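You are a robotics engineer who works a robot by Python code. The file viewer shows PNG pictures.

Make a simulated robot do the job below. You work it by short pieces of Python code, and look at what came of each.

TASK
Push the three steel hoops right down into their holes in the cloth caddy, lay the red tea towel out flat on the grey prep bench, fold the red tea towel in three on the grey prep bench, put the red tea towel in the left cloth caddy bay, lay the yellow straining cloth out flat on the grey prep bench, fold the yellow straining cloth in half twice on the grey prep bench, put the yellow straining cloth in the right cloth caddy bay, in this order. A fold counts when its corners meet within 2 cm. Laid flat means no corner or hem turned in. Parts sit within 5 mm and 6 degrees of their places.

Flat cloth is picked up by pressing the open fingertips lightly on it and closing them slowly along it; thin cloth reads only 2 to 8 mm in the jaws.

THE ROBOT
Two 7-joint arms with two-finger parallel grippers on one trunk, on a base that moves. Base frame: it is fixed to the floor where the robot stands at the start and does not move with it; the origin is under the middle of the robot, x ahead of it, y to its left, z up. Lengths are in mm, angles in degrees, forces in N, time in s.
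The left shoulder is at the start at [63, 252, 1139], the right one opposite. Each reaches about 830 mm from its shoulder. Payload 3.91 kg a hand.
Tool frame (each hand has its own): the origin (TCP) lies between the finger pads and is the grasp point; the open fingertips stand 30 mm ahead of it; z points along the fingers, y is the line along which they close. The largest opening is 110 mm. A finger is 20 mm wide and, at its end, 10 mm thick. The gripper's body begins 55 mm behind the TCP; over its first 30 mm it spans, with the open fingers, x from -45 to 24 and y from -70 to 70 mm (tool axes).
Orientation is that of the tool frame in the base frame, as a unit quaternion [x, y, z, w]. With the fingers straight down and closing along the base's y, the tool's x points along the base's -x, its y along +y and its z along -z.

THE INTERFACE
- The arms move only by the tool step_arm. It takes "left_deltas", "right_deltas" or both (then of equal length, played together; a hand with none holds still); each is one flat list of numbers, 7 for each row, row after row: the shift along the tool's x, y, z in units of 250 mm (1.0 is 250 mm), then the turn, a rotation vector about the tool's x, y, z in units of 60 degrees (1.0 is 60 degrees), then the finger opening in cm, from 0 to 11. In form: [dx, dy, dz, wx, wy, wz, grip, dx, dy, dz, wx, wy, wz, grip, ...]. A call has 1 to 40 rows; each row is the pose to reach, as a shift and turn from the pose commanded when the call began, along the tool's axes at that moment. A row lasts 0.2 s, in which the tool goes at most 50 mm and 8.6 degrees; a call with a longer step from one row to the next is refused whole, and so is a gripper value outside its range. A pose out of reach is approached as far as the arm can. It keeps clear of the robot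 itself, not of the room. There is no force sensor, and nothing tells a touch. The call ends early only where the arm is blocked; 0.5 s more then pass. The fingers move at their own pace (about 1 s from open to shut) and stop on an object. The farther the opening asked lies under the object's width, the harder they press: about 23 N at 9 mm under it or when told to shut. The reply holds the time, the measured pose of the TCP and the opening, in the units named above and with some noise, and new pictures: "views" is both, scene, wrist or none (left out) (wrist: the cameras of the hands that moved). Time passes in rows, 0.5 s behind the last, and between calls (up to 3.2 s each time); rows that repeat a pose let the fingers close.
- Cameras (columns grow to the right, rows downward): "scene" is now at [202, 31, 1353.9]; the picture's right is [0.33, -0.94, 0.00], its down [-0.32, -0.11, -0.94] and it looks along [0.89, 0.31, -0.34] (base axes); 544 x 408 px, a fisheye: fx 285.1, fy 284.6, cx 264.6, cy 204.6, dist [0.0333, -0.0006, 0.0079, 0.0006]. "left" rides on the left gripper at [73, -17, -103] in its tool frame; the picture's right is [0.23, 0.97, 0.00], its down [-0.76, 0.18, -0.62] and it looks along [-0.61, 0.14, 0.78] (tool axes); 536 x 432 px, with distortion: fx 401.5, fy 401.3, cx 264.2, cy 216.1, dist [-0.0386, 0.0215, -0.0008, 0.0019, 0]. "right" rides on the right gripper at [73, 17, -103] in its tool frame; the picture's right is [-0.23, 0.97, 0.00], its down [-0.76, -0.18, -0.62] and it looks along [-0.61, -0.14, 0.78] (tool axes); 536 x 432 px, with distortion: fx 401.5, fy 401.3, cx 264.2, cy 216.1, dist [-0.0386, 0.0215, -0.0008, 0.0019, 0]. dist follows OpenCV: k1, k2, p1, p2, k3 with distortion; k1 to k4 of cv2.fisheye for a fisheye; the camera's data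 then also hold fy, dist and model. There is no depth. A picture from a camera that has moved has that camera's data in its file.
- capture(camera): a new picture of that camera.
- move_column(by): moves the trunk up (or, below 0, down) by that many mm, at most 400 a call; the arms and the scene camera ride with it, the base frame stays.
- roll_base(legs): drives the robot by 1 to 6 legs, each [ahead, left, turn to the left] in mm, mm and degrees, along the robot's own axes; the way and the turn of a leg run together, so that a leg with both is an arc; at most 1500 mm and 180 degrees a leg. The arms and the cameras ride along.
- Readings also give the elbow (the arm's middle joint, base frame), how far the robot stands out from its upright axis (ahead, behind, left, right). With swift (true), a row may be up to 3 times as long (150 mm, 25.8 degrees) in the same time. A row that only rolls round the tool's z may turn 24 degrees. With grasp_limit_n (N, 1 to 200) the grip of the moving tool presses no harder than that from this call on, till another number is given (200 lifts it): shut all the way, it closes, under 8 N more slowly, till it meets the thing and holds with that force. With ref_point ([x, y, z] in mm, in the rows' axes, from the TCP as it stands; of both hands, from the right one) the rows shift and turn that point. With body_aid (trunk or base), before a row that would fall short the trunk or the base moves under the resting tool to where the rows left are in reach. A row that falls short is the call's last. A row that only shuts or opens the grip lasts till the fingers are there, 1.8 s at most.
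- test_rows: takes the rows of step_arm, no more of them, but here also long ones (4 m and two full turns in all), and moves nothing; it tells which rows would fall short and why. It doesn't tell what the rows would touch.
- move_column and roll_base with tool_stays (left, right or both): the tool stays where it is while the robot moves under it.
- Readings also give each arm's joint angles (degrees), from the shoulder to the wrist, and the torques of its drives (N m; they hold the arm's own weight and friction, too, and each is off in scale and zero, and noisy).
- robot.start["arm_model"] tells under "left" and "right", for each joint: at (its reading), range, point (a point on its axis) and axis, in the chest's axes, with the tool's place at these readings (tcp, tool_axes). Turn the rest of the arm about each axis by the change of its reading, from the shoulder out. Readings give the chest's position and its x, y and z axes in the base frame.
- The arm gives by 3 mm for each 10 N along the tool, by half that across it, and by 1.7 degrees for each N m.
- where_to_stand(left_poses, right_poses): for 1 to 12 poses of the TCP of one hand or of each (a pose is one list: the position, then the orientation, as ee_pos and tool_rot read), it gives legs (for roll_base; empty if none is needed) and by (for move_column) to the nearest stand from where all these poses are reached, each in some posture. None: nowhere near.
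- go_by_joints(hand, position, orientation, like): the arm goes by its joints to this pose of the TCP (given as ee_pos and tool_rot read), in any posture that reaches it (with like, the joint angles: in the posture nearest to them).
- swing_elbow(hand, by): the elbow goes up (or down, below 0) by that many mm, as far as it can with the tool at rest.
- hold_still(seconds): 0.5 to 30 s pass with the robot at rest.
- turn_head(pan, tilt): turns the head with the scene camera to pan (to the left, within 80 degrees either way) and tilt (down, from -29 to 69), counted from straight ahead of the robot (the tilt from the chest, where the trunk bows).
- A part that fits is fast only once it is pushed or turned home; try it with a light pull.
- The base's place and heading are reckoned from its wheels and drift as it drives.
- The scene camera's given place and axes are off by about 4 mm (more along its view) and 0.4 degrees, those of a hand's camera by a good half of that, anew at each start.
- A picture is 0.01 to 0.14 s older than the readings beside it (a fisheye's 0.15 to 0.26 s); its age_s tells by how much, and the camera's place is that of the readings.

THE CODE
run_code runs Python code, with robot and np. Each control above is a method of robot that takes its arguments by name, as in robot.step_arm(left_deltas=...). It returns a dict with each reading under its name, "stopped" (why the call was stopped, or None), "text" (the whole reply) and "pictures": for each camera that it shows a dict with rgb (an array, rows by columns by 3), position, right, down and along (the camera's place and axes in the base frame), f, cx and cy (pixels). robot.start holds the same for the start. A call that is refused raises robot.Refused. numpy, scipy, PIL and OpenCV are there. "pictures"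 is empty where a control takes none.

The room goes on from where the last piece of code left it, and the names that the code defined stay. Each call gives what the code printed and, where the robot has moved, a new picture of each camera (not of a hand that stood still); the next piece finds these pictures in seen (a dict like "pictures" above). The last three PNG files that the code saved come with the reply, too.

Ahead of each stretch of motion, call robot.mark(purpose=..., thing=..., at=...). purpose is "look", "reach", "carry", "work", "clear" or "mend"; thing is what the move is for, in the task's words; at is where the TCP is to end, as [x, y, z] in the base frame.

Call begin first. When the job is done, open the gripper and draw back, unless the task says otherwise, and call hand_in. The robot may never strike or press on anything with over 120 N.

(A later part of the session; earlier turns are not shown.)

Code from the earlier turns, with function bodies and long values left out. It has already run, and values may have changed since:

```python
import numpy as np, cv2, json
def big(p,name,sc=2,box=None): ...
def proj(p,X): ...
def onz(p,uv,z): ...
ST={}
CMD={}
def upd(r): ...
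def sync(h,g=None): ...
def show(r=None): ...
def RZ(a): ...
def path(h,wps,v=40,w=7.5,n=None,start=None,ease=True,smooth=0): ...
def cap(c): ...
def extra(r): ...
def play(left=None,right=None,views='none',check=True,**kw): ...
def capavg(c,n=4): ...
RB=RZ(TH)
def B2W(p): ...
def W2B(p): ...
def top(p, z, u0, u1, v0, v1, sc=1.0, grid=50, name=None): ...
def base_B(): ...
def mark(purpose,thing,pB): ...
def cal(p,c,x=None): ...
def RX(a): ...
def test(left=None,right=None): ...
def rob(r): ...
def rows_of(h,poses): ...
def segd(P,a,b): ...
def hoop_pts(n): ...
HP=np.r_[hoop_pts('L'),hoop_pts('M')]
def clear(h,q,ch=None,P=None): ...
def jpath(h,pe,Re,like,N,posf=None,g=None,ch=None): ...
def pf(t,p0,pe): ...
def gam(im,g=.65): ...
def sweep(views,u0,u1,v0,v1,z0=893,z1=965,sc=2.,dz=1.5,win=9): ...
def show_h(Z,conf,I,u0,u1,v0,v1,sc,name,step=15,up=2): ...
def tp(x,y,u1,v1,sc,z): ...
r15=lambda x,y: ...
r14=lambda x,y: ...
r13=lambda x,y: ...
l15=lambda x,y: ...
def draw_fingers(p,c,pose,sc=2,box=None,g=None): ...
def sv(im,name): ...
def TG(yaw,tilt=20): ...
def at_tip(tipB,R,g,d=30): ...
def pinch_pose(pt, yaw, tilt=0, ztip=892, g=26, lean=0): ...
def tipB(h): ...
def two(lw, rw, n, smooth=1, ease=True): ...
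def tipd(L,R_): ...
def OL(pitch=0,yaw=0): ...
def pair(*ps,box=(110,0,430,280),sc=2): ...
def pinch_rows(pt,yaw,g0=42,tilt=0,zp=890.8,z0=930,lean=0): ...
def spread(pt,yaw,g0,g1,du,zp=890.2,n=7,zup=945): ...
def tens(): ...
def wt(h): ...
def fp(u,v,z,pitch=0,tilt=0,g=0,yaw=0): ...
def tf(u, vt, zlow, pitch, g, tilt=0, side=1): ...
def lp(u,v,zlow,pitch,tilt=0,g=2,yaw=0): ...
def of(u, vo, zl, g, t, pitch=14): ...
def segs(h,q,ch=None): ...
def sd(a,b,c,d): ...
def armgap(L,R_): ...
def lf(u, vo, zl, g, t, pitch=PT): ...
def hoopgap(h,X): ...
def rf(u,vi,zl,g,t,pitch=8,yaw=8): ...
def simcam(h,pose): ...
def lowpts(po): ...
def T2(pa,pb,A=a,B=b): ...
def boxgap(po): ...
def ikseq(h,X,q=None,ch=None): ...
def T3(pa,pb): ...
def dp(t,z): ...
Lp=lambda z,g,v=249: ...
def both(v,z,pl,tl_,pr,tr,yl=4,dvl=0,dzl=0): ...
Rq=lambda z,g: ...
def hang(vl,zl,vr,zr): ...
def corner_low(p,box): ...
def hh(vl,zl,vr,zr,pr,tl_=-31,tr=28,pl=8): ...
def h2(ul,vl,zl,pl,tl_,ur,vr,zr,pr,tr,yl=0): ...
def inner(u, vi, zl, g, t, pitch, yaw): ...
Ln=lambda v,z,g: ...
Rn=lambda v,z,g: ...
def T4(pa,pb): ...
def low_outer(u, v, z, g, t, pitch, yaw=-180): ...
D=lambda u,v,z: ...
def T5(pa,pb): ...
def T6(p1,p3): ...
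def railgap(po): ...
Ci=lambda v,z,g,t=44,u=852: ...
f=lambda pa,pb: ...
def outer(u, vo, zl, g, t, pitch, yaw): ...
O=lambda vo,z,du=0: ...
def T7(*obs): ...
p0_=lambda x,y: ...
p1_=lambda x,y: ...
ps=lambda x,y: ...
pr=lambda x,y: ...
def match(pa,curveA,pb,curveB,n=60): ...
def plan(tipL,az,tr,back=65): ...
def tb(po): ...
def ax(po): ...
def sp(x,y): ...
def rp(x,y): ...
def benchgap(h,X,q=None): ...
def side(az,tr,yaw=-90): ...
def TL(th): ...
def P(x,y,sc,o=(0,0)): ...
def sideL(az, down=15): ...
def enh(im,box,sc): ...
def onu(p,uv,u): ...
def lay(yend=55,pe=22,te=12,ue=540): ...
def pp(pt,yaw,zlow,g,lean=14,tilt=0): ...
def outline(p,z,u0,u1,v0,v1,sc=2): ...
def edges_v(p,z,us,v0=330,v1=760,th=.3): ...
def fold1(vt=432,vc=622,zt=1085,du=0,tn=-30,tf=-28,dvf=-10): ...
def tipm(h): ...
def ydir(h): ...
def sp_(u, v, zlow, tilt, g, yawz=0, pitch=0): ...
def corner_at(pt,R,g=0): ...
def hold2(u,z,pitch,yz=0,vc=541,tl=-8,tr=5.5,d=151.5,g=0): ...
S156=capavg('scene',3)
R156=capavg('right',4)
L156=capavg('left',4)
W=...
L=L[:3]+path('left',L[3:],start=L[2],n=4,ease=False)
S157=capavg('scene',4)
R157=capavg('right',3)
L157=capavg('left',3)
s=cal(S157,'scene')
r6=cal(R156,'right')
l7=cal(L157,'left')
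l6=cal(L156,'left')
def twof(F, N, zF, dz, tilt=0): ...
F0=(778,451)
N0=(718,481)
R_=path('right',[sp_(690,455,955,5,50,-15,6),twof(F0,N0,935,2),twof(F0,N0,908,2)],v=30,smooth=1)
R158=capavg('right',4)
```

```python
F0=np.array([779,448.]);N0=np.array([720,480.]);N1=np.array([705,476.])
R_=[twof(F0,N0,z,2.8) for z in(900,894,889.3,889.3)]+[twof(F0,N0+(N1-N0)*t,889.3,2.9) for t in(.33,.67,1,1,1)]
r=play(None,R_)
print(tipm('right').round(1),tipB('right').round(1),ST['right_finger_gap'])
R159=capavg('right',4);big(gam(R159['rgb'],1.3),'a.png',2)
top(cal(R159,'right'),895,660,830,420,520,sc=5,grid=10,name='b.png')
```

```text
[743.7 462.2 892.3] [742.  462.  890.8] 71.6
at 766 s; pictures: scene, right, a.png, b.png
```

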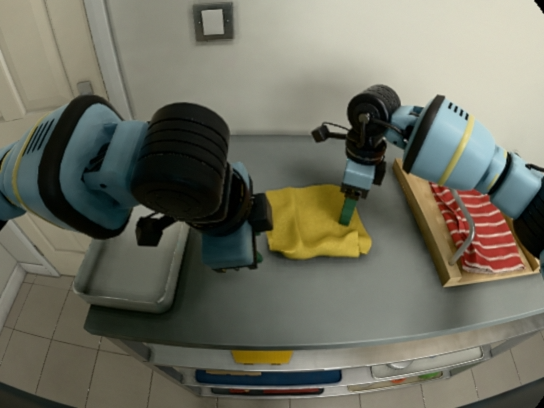

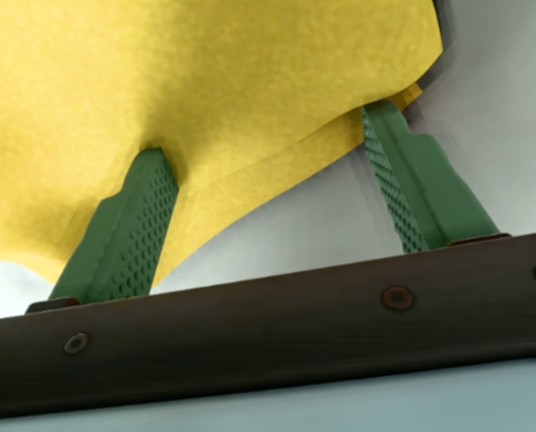

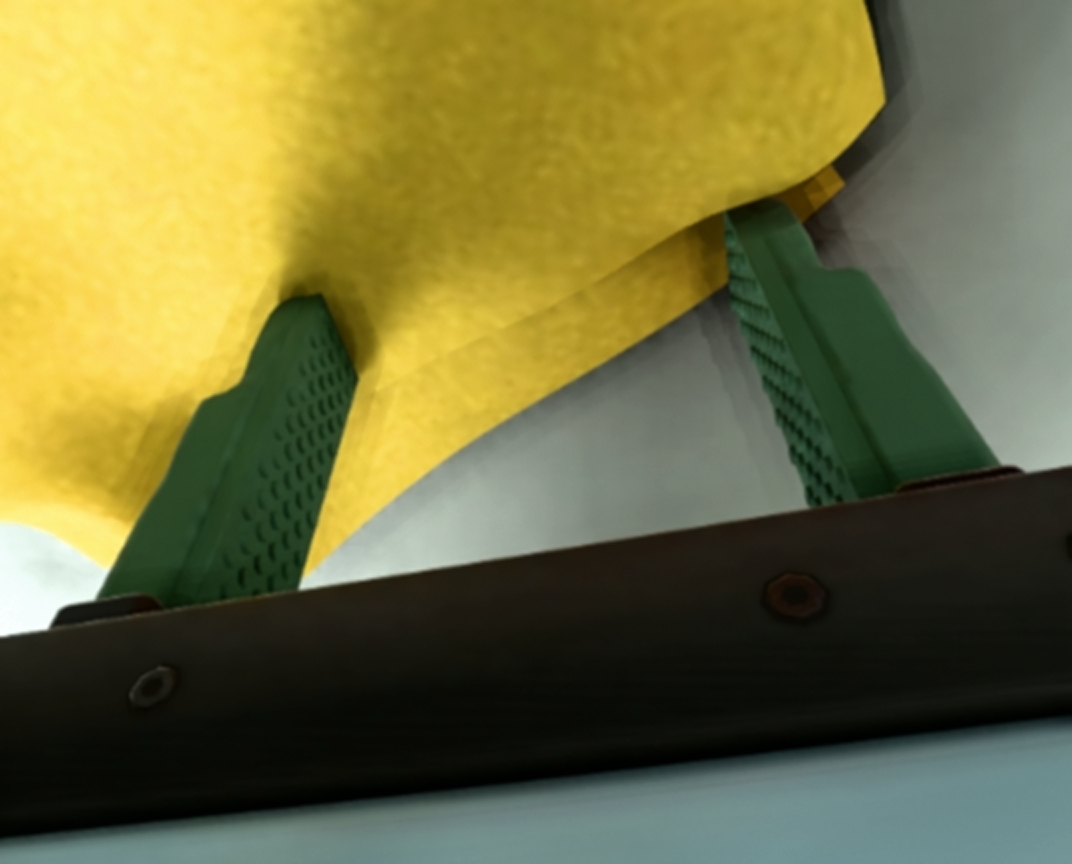

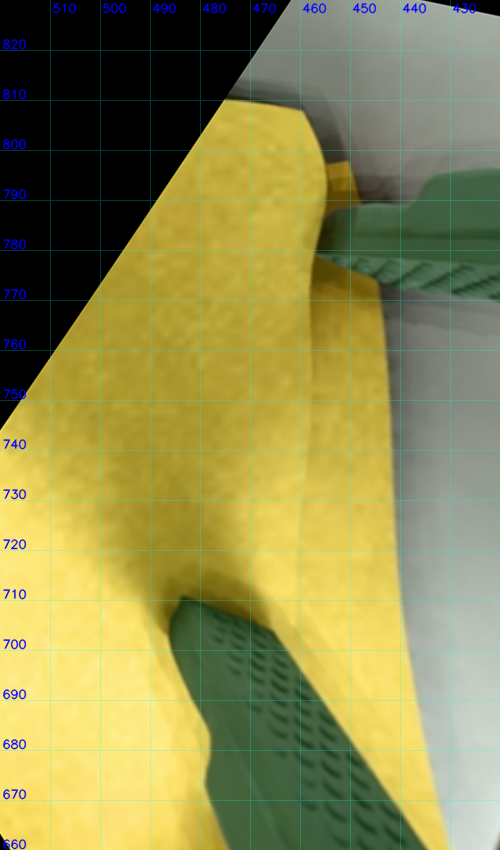

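```python
N2=N1+[-4,0.5]
R_=[twof(F0,N2,889.3,2.9)]*2+[twof(F0,N2,z,2.9) for z in(896,912,932)]
mark('mend','yellow straining cloth',(740,462,891))
r=play(None,R_)
R160=capavg('right',3)
R_=path('right',[sp_(690,465,950,4,60,-12,10),fp(605,470,945,26,7,36,-90)],v=30,smooth=1)
L=path('left',[fp(605,622,945,26,-10,36,-90)],n=len(R_))
print(test(L,R_),min(armgap(L,R_)),min(hoopgap('right',R_)))
mark('reach','yellow straining cloth',(605,470,945))
r=play(L,R_)
S161=capavg('scene',4);R161=capavg('right',3);L161=capavg('left',3)
a=top(cal(R160,'right'),895,740,830,420,520,sc=5,grid=10);b=top(cal(S161,'scene'),897,590,850,410,680,sc=3.5)
b[:a.shape[0]//2,:a.shape[1]//2]=a[::2,::2][:a.shape[0]//2,:a.shape[1]//2]
sv(b,'b.png')
big(gam(R161['rgb'],1.3),'a.png',2);big(gam(L161['rgb'],1.),'c.png',2)
```

```text
every row is in reach (26, 0) 56
at 770 s; pictures: scene, right, left, b.png, a.png, c.png
```

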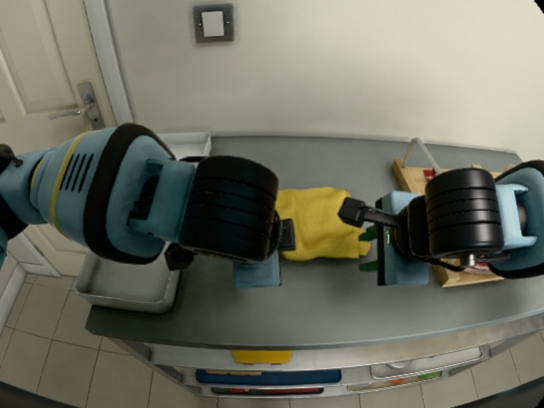

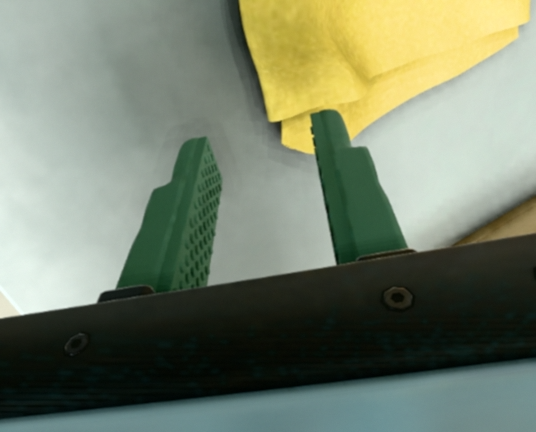

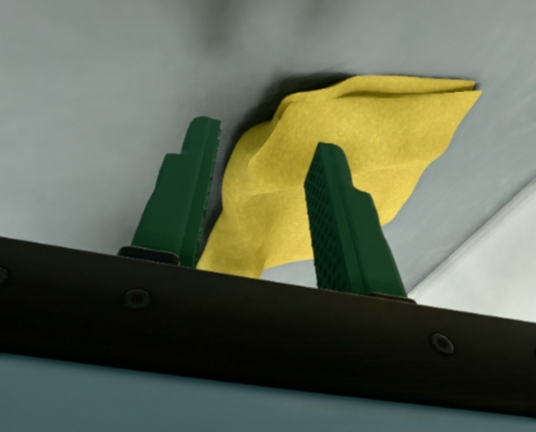

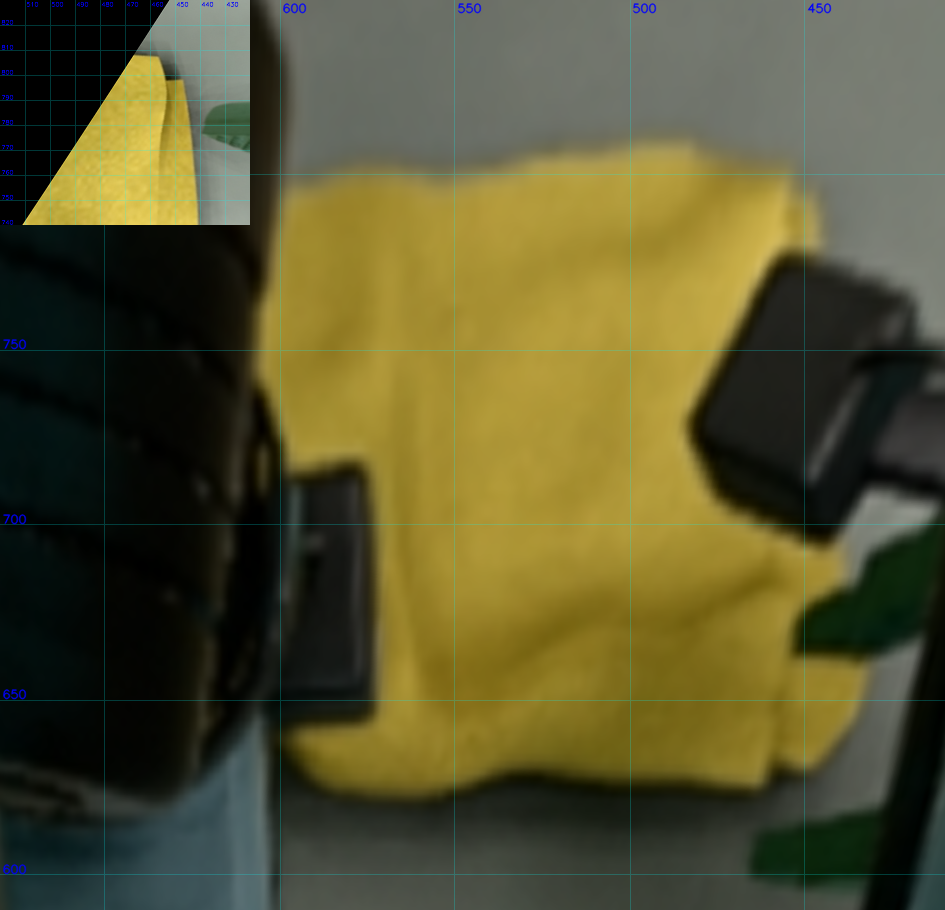

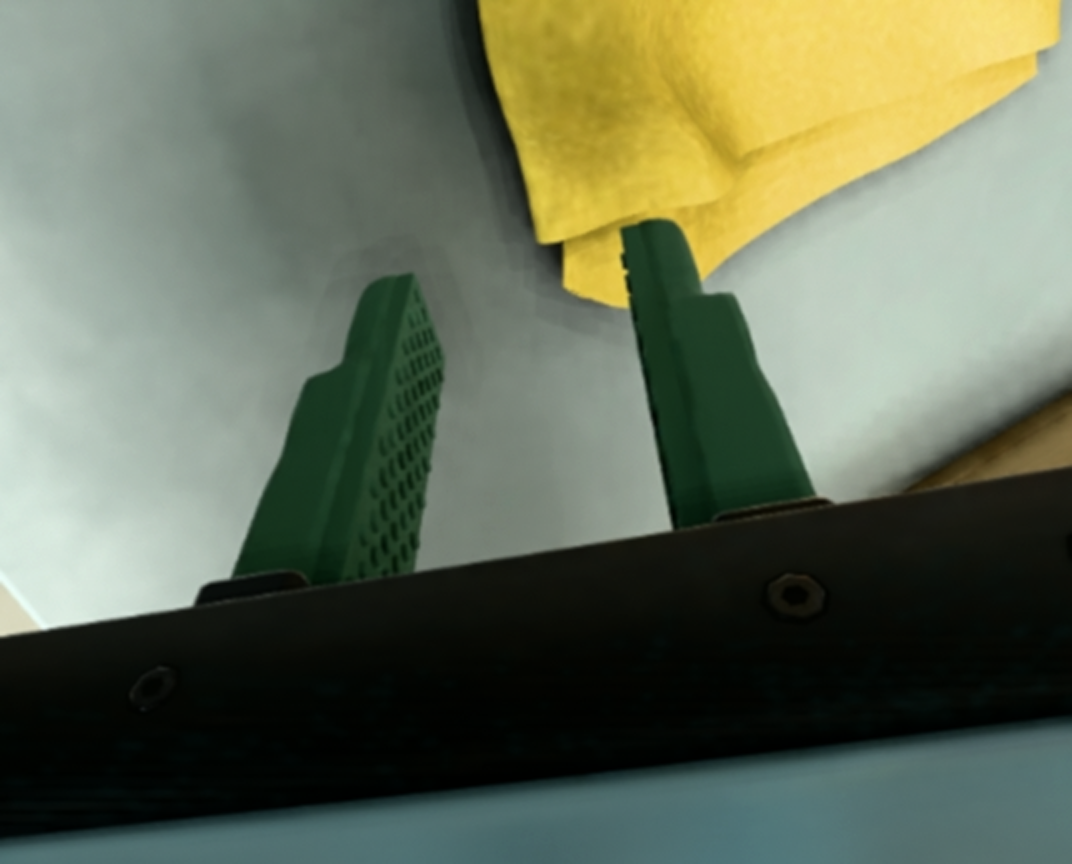

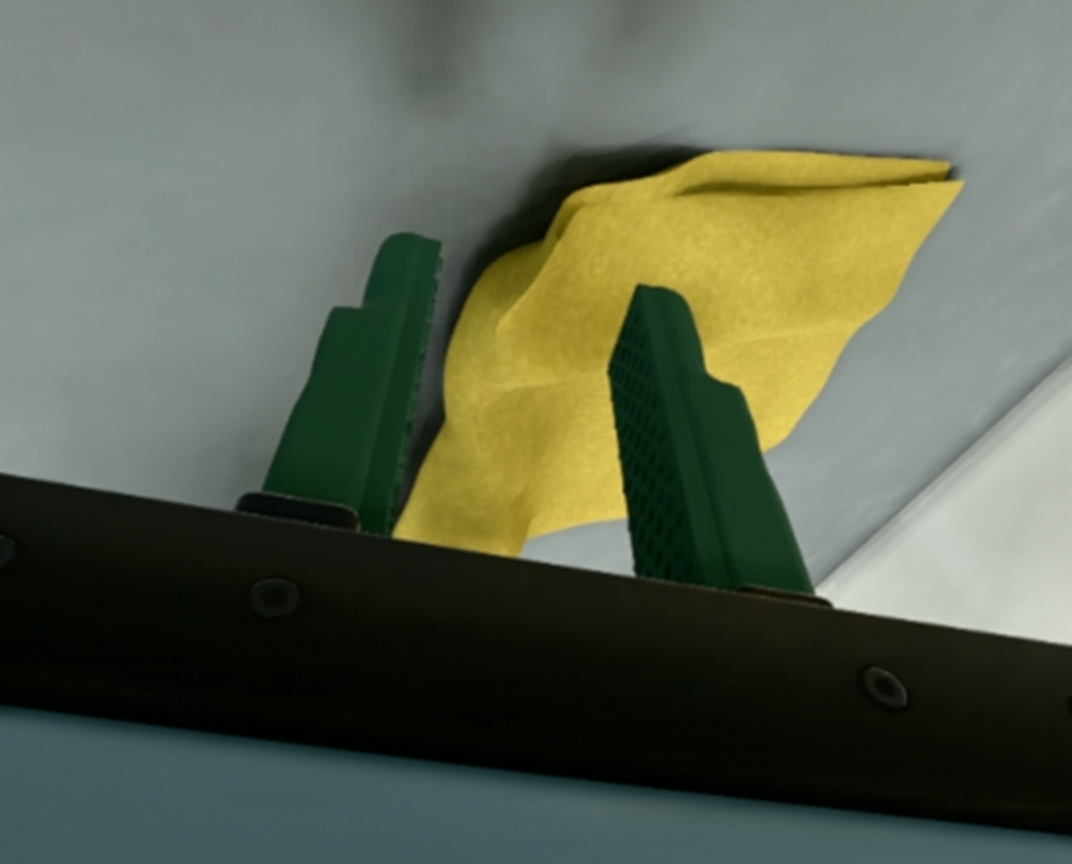

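```python
s=cal(S161,'scene');r1=cal(R161,'right');l1=cal(L161,'left');s7=cal(S157,'scene')
def sq(s,u,v,z=897): return proj(s,B2W([u,v,z]))
print('outer',T7((s,sq(s,624.5,461)),(r1,P(540,243,2))))
print('inner',T7((s,sq(s,629.5,450)),(r1,P(564,287,2))))
print('hump',T7((s,sq(s,684,459)),(r1,P(728,185,2))))
print('nose R',match(r1,[P(*q,2) for q in[(525,190),(505,120),(485,50)]],s,[sq(s,*q) for q in[(624.5,461),(626,490),(629,520),(626,545),(622,570)]]))
print('crest a',T7((l1,P(497,330,2)),(l7,P(523,317,2)),(s7,sq(s7,644,597))))
print('crest b',T7((l1,P(578,210,2)),(l7,P(600,206,2)),(s7,sq(s7,644,622))))
print('crest c',T7((l1,P(570,193,2)),(l7,P(592,192,2))))
print('belly',match(l1,[P(*q,2) for q in[(543,240),(490,262),(462,305),(445,360),(443,430),(415,490)]],s,[sq(s,*q) for q in[(645,606),(636,600),(626,590),(622,570),(626,545),(629,520),(626,490)]]))
```

```text
outer ([628.0, 460.0, 892.0], [[-0.4, 0.0], [0.3, 1.4]])
inner ([628.0, 451.0, 900.0], [[0.3, -0.1], [-0.4, -0.8]])
hump ([665.0, 467.0, 921.0], [[1.0, -0.0], [-0.6, -3.8]])
nose R [([627.0, 475.0, 894.0], 0.3), ([627.0, 492.0, 896.0], 0.5), ([625.0, 507.0, 902.0], 0.6)]
crest a ([617.0, 599.0, 932.0], [[10.9, 0.9], [-4.7, -0.2], [0.3, 1.5]])
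crest b ([635.0, 622.0, 913.0], [[4.4, -4.5], [-6.8, 1.1], [0.4, -1.1]])
crest c ([656.0, 600.0, 877.0], [[-0.2, -0.9], [0.1, 0.8]])
belly [([635.0, 602.0, 902.0], 0.1), ([628.0, 588.0, 894.0], 0.0), ([626.0, 570.0, 890.0], 0.4), ([610.0, 575.0, 916.0], 0.0), ([590.0, 598.0, 956.0], 0.1), ([602.0, 547.0, 935.0], 0.0)]
at 770 s; pictures: none, as the robot has not moved
```

```python
def farpad(u,v,z,g,pitch,tilt):
    # pad-side tip edge of the far (+u) finger at (u,v,z)
    R=RX(tilt)*OL(pitch,-90);y=R.apply([0,1,0])
    return at_tip(np.array([u,v,z+10*abs(np.sin(np.radians(tilt)))])-y*g/2,R,g)
Lg=fp(640,615,904.5,25,-13,26,-90)
L=path('left',[fp(622,619,935,25,-13,26,-90),Lg],n=7,smooth=1)
R_=path('right',[farpad(647,472,932,30,9,6),farpad(649,472,904,29,5,5)],n=7,smooth=1)
print(test(L,R_),armgap(L,R_),min(hoopgap('right',R_)),lowpts(Lg)[:,2].min())
mark('reach','yellow straining cloth',(640,615,904))
r=play(L,R_)
for h in('left','right'): print(h,tipm(h).round(1),tipB(h).round(1))
R162=capavg('right',2);L162=capavg('left',2);pair(L162,R162,box=(130,30,430,280),sc=2.5)
```

```text
every row is in reach [(27, 0), (29, 0), (30, 0), (32, 0), (33, 0), (30, 0), (27, 0)] 41 892.7793980459124
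left [641.2 614.  905.3] [640.  615.  904.5]
right [633.  473.5 903.5] [634.6 472.1 903.6]
at 771 s; pictures: scene, right, left, a.png
```

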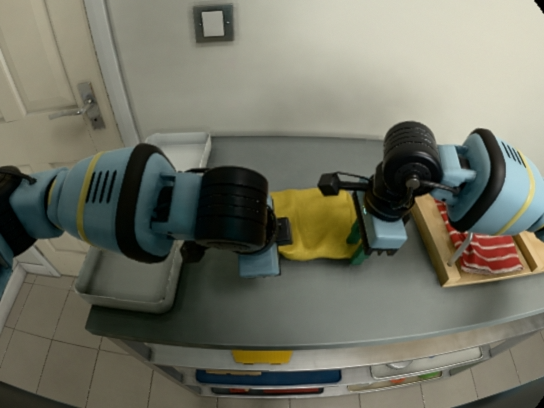

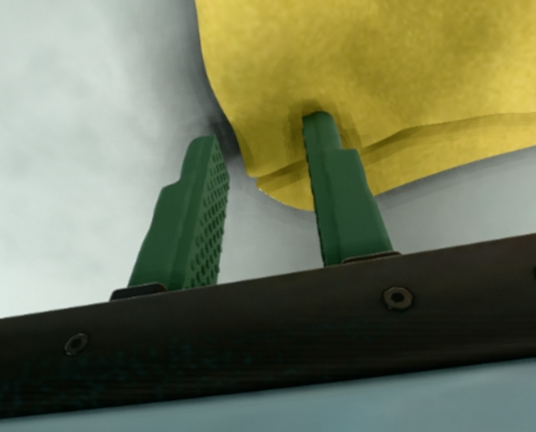

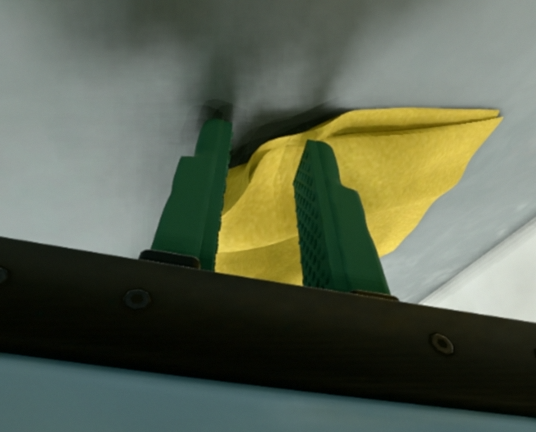

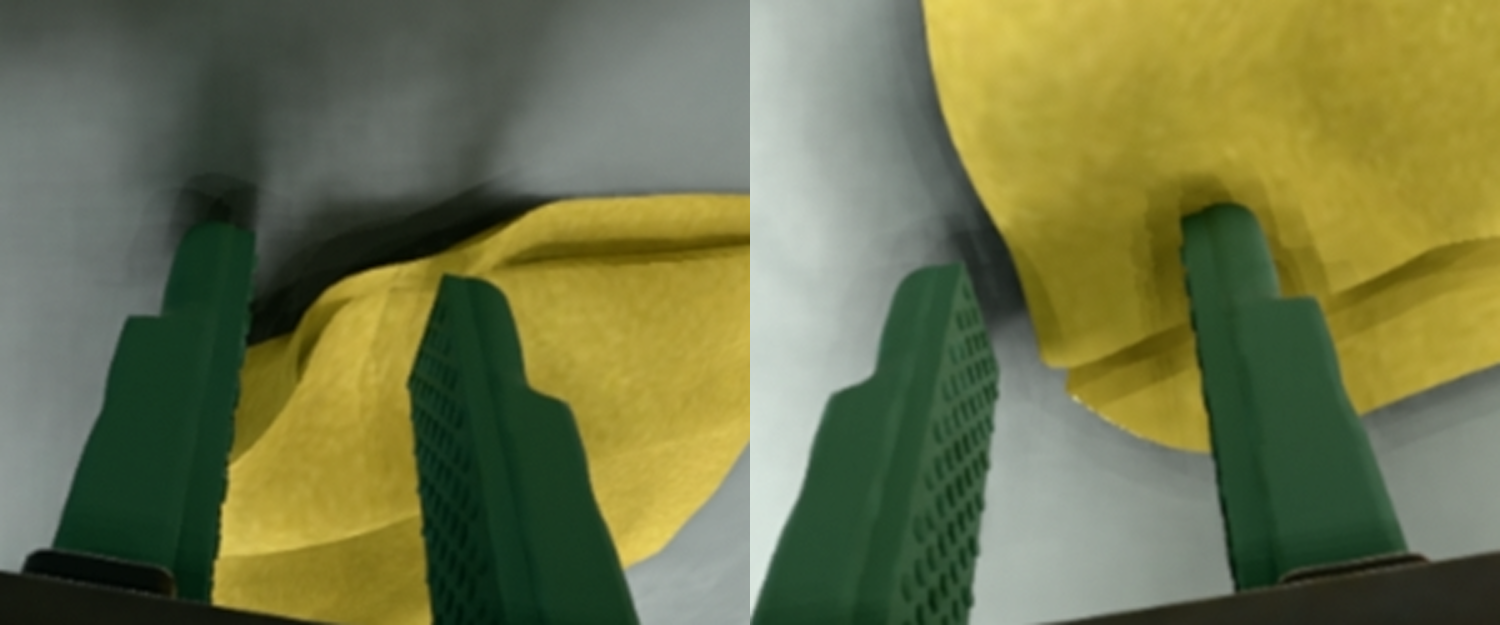

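```python
gs=[29,29,29,24,19,14,9,4,0,0];zs=[898,892.3,892.3]+[892.3]*7
R_=[farpad(650,471,z,max(g,5),5,5) for z,g in zip(zs,gs)];R_=[(p,R,g) for (p,R,_),g in zip(R_,gs)]
gl=[26,26,26,22,18,13,9,4,0,0]
L=[fp(641,612,904,25,-13,26,-90)]+[fp(642,611,904-(26-g)*.13,25,-13,g,-90) for g in gl[1:]]
mark('carry','yellow straining cloth',(642,611,901))
r=play(L,R_)
print(ST['left_finger_gap'],ST['right_finger_gap'],tipm('left').round(1),tipm('right').round(1))
R163=capavg('right',2);L163=capavg('left',2);pair(L163,R163,box=(130,30,430,280),sc=2.5)
S163=capavg('scene',3);top(cal(S163,'scene'),897,590,850,410,680,sc=3.5,name='b.png')
```

```text
2.9 6.5 [642.1 610.5 901. ] [646.  471.6 893.1]
at 779 s; pictures: scene, right, left, a.png, b.png
```

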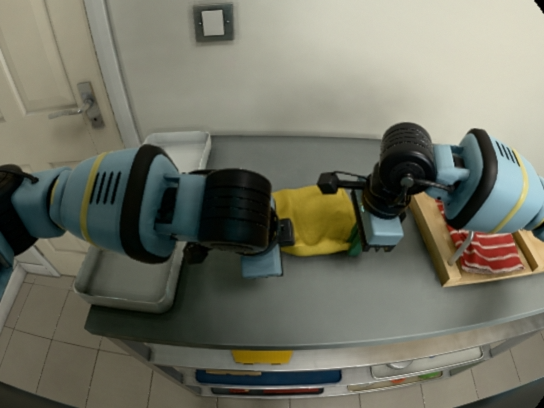

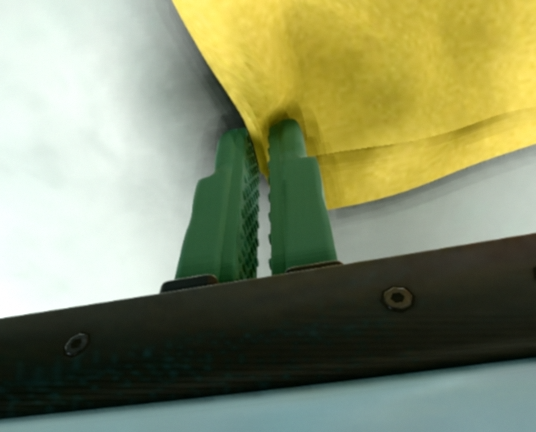

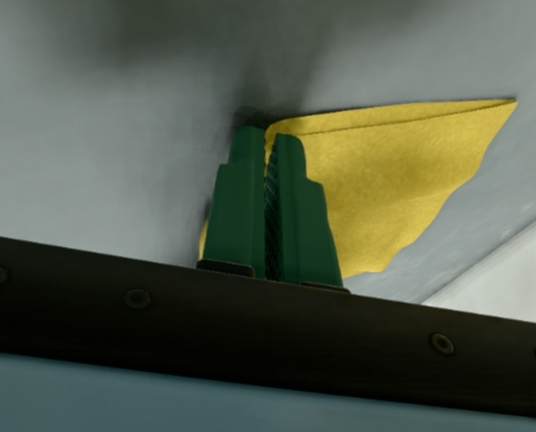

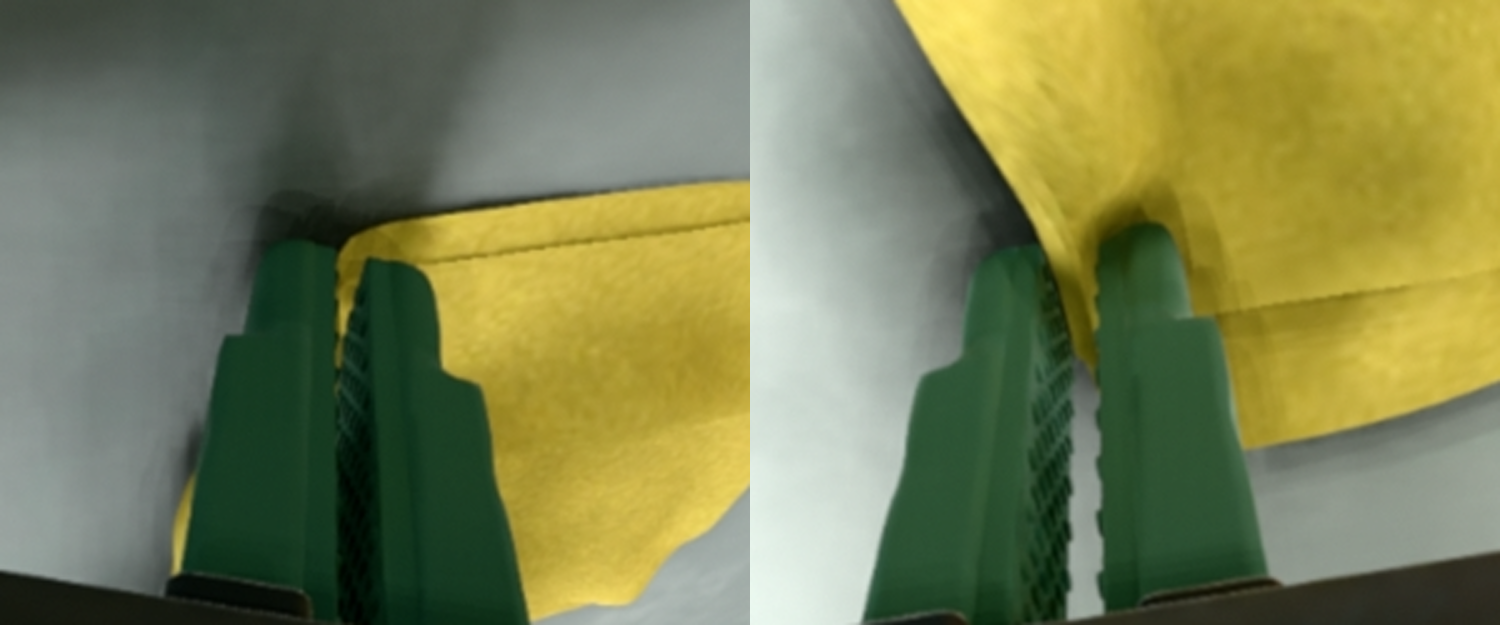

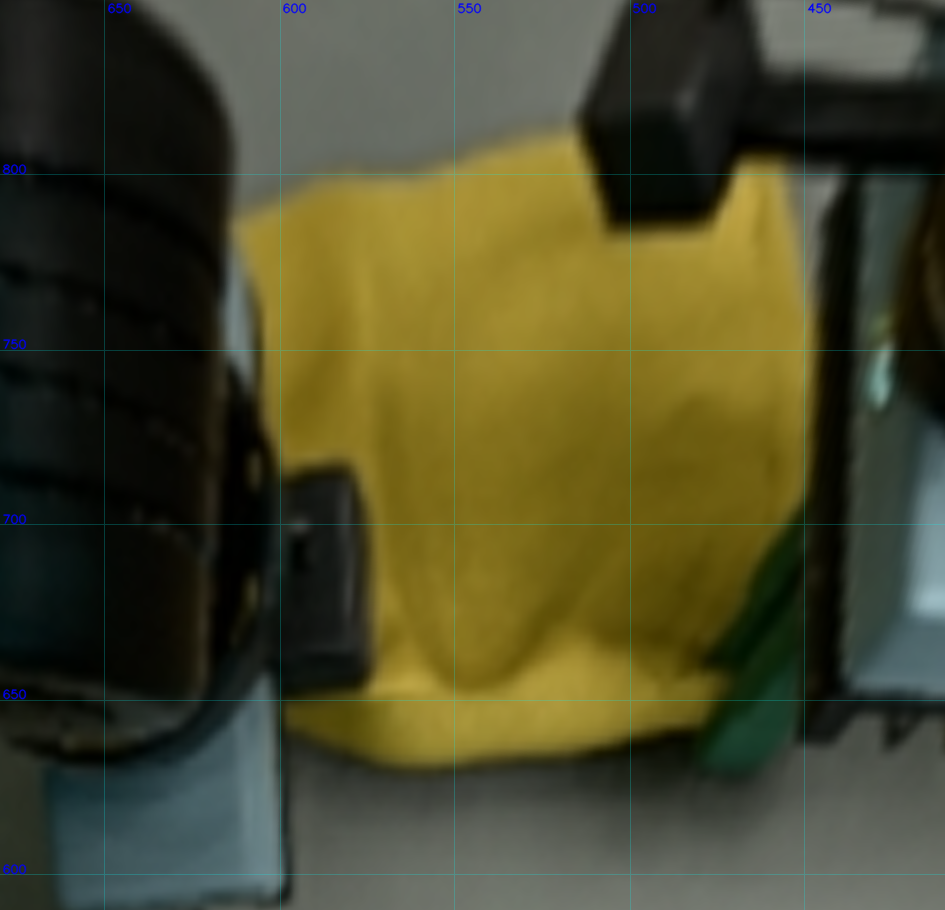

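```python
def hold3(u,z,pl,pr,vl=611,tl=-13,tr=5,dz=-4,du=4,d=140):
    return (fp(u,vl,z,pl,tl,0,-90),fp(u+du,vl-d,z+dz,pr,tr,0,-90))
W=[hold3(660,930,24,10,dz=-7),hold3(715,1030,20,16,dz=-4,du=2),hold3(720,1212,18,18,dz=-3,du=0)]
L,R_=two([w[0] for w in W],[w[1] for w in W],[3,5,6])
print(test(L,R_),min(armgap(L,R_)),min(hoopgap('right',R_)))
mark('carry','yellow straining cloth',(720,611,1212))
r=play(L,R_)
print(ST['left_finger_gap'],ST['right_finger_gap'],tipm('left').round(1),tipm('right').round(1));show()
```

```text
every row is in reach (17, 0) 35
2.9 5.3 [ 719.8  612.8 1212.8] [ 718.2  468.2 1208. ]
left [ 512.2  791.1 1240.6] z [0.36, -0.121, -0.925] y [0.891, 0.338, 0.303] gap 2.9 err [-0.81  1.7   0.8 ] rerr 0.6
   q [137.1, 9.3, -70.3, 72.1, 91.6, -98.6, -21.8] tq [26.12, 1.87, 5.76, -0.15, -0.31, 0.59, 0.12] elb [260.0, 1014.6, 1268.6]
right [ 553.   643.2 1236.4] z [0.277, 0.161, -0.947] y [0.921, 0.237, 0.31] gap 5.3 err [-1.06 -3.07 -1.02] rerr 0.3
   q [140.1, 30.7, -75.9, 84.9, -83.9, 103.5, -32.3] tq [18.95, -0.06, 7.02, -1.48, -0.3, -0.27, 0.09] elb [415.7, 356.2, 1269.6]
t 782.3 stopped None base [-15.7, 645.4, 16.2] chest [26.0, 655.9, 1150.2] trunk [-403.0, 111.0] out [586.0, 289.0, 354.0, 472.0]
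at 782 s; pictures: scene, right, left
```

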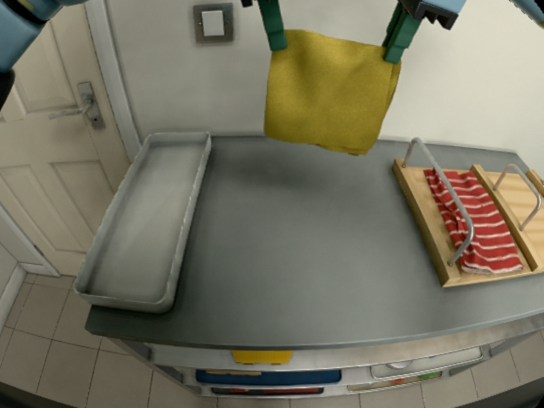

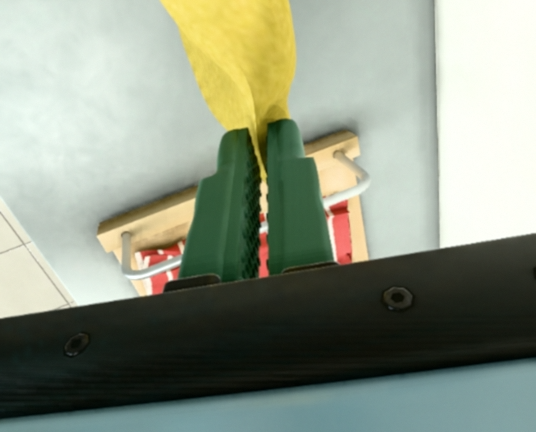

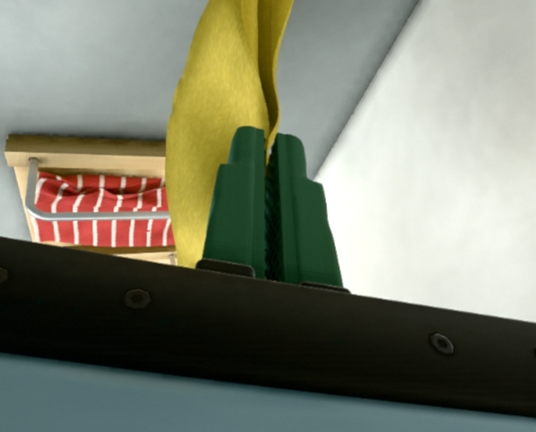

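```python
S164=cap('scene');L164=cap('left');R164=cap('right')
big(gam(S164['rgb'],.7),'a.png',5,box=(230,0,420,170));big(gam(R164['rgb'],.9),'b.png',1.3);big(gam(L164['rgb'],.8),'c.png',1.3)
```

```text
at 784 s; pictures: a.png, b.png, c.png
```

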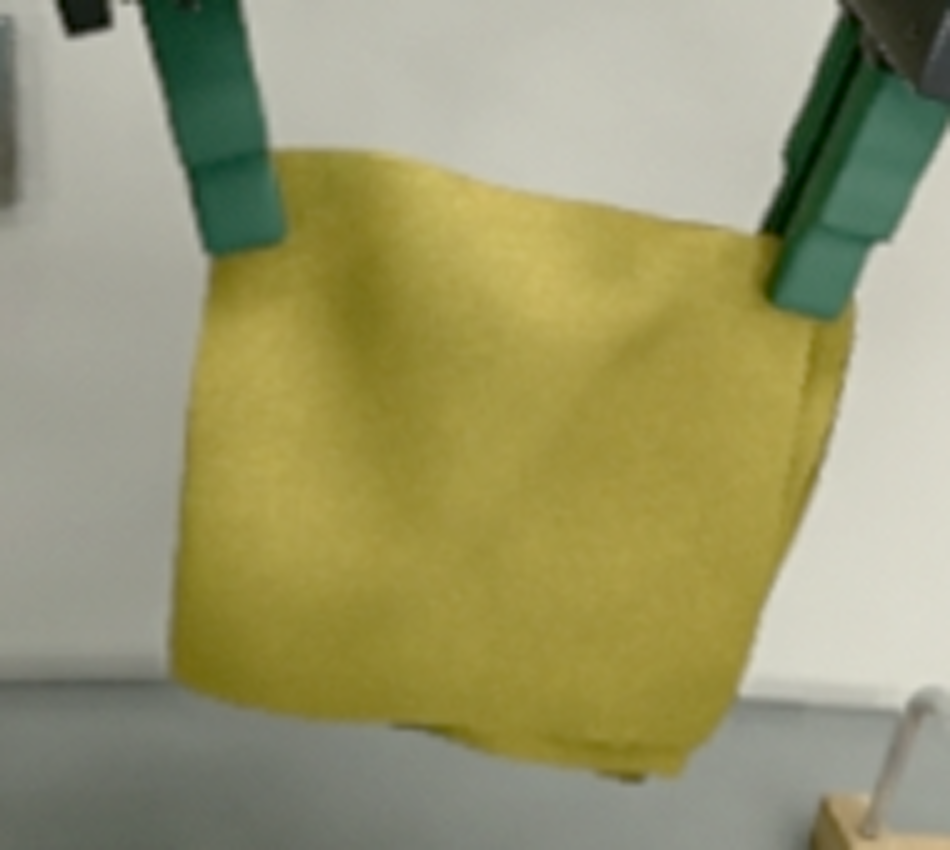

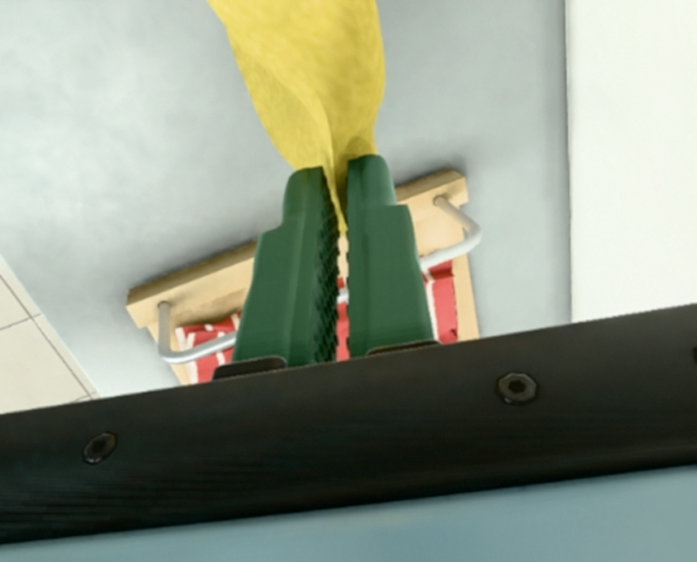

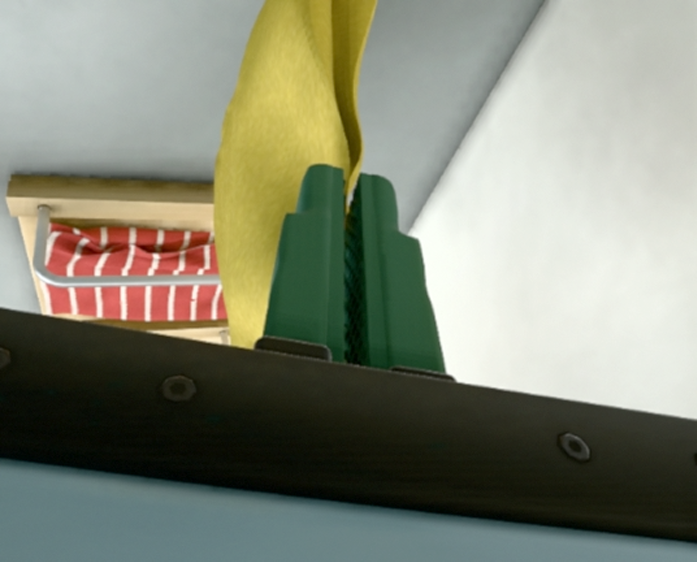

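```python
S164=capavg('scene',6)
sv(cv2.resize(gam(S164['rgb'],.8)[125:165,325:390],None,fx=16,fy=16,interpolation=cv2.INTER_LANCZOS4),'a.png')
s=cal(S164,'scene');so=(230,0)
for nm,q in(('NT',(692,745)),('NL',(682,775)),('FT',(643,782)),('left',(175,680))):
    print(nm,[onu(s,P(*q,5,so),u).round().tolist() for u in(712,722,732,742)])
```

```text
NT [[712.0, 468.0, 1066.0], [722.0, 463.0, 1059.0], [732.0, 458.0, 1052.0], [742.0, 454.0, 1045.0]]
NL [[712.0, 468.0, 1054.0], [722.0, 464.0, 1047.0], [732.0, 459.0, 1040.0], [742.0, 455.0, 1032.0]]
FT [[712.0, 480.0, 1051.0], [722.0, 476.0, 1043.0], [732.0, 472.0, 1036.0], [742.0, 468.0, 1029.0]]
left [[712.0, 627.0, 1084.0], [722.0, 627.0, 1077.0], [732.0, 627.0, 1071.0], [742.0, 627.0, 1065.0]]
at 784 s; pictures: a.png
```

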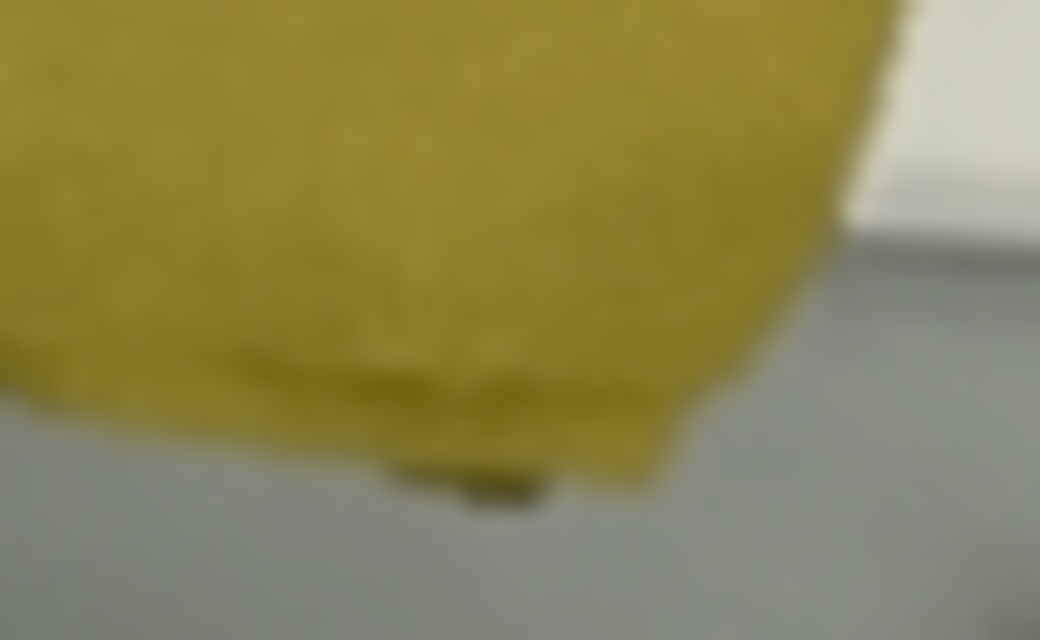

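```python
mark('carry','yellow straining cloth',(675,19,1212))
b0=list(ST['robot x, y, heading'])
r=upd(robot.roll_base(legs=[[-45,-592,0]]));print(extra(r),r['stopped'])
sync('left');sync('right');CMD['right'][2]=0;CMD['left'][2]=0
print(base_B(),tipB('left').round(1),tipB('right').round(1),ST['left_finger_gap'],ST['right_finger_gap'])
```

```text
[] None
(array([124.07,  18.73]), 16.2) [ 681.6    7.4 1212.1] [ 680.1 -136.1 1209.1] 2.9 5.3
at 789 s; pictures: scene, right, left
```

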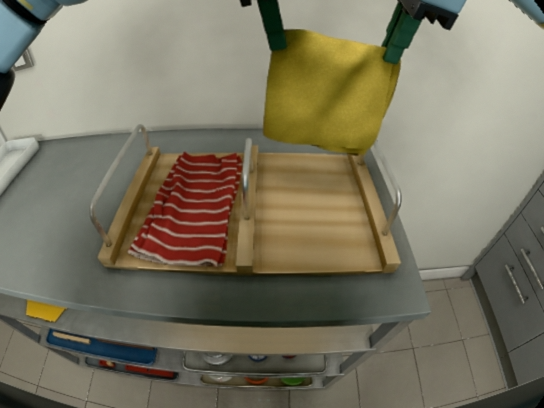

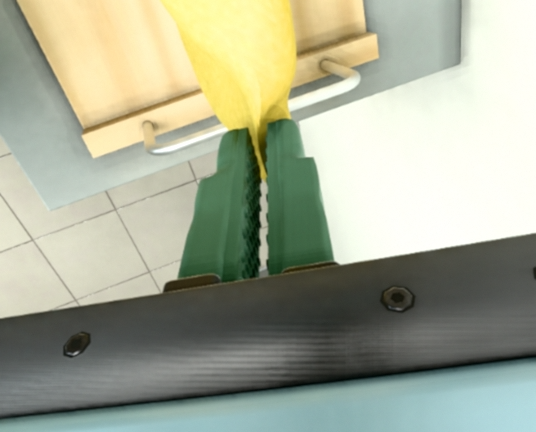

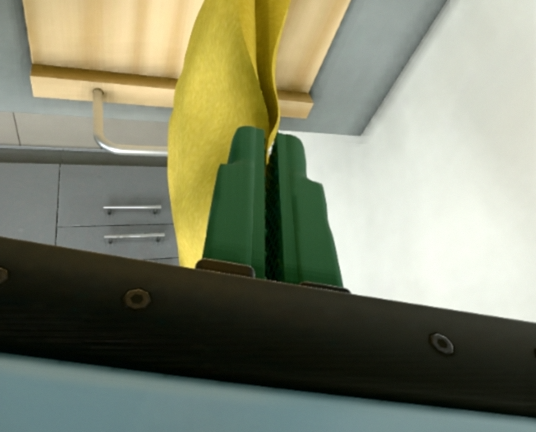

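```python
S165=capavg('scene',4);L165=capavg('left',2);R165=capavg('right',2)
big(gam(S165['rgb'],.8),'a.png',2)
top(cal(S165,'scene'),923,500,950,-280,360,sc=1.7,name='b.png')
im=S165['rgb'].copy();im=cv2.resize(im,None,fx=2,fy=2,interpolation=cv2.INTER_CUBIC)
for q in proj(cal(S165,'scene'),HP[::3]): cv2.circle(im,(int(q[0]*2+.5),int(q[1]*2+.5)),1,(0,0,255),-1)
sv(im,'a.png')
im=cv2.resize(R165['rgb'],None,fx=1.5,fy=1.5,interpolation=cv2.INTER_CUBIC)
for q in proj(cal(R165,'right'),HP[::2]):
    if np.all(np.abs(q)<2000): cv2.circle(im,(int(q[0]*1.5),int(q[1]*1.5)),1,(0,0,255),-1)
im2=cv2.resize(L165['rgb'],None,fx=1.5,fy=1.5,interpolation=cv2.INTER_CUBIC)
for q in proj(cal(L165,'left'),HP[::2]):
    if np.all(np.abs(q)<2000): cv2.circle(im2,(int(q[0]*1.5),int(q[1]*1.5)),1,(0,0,255),-1)
sv(np.hstack([im2,im]),'c.png')
```

```text
at 789 s; pictures: b.png, a.png, c.png
```

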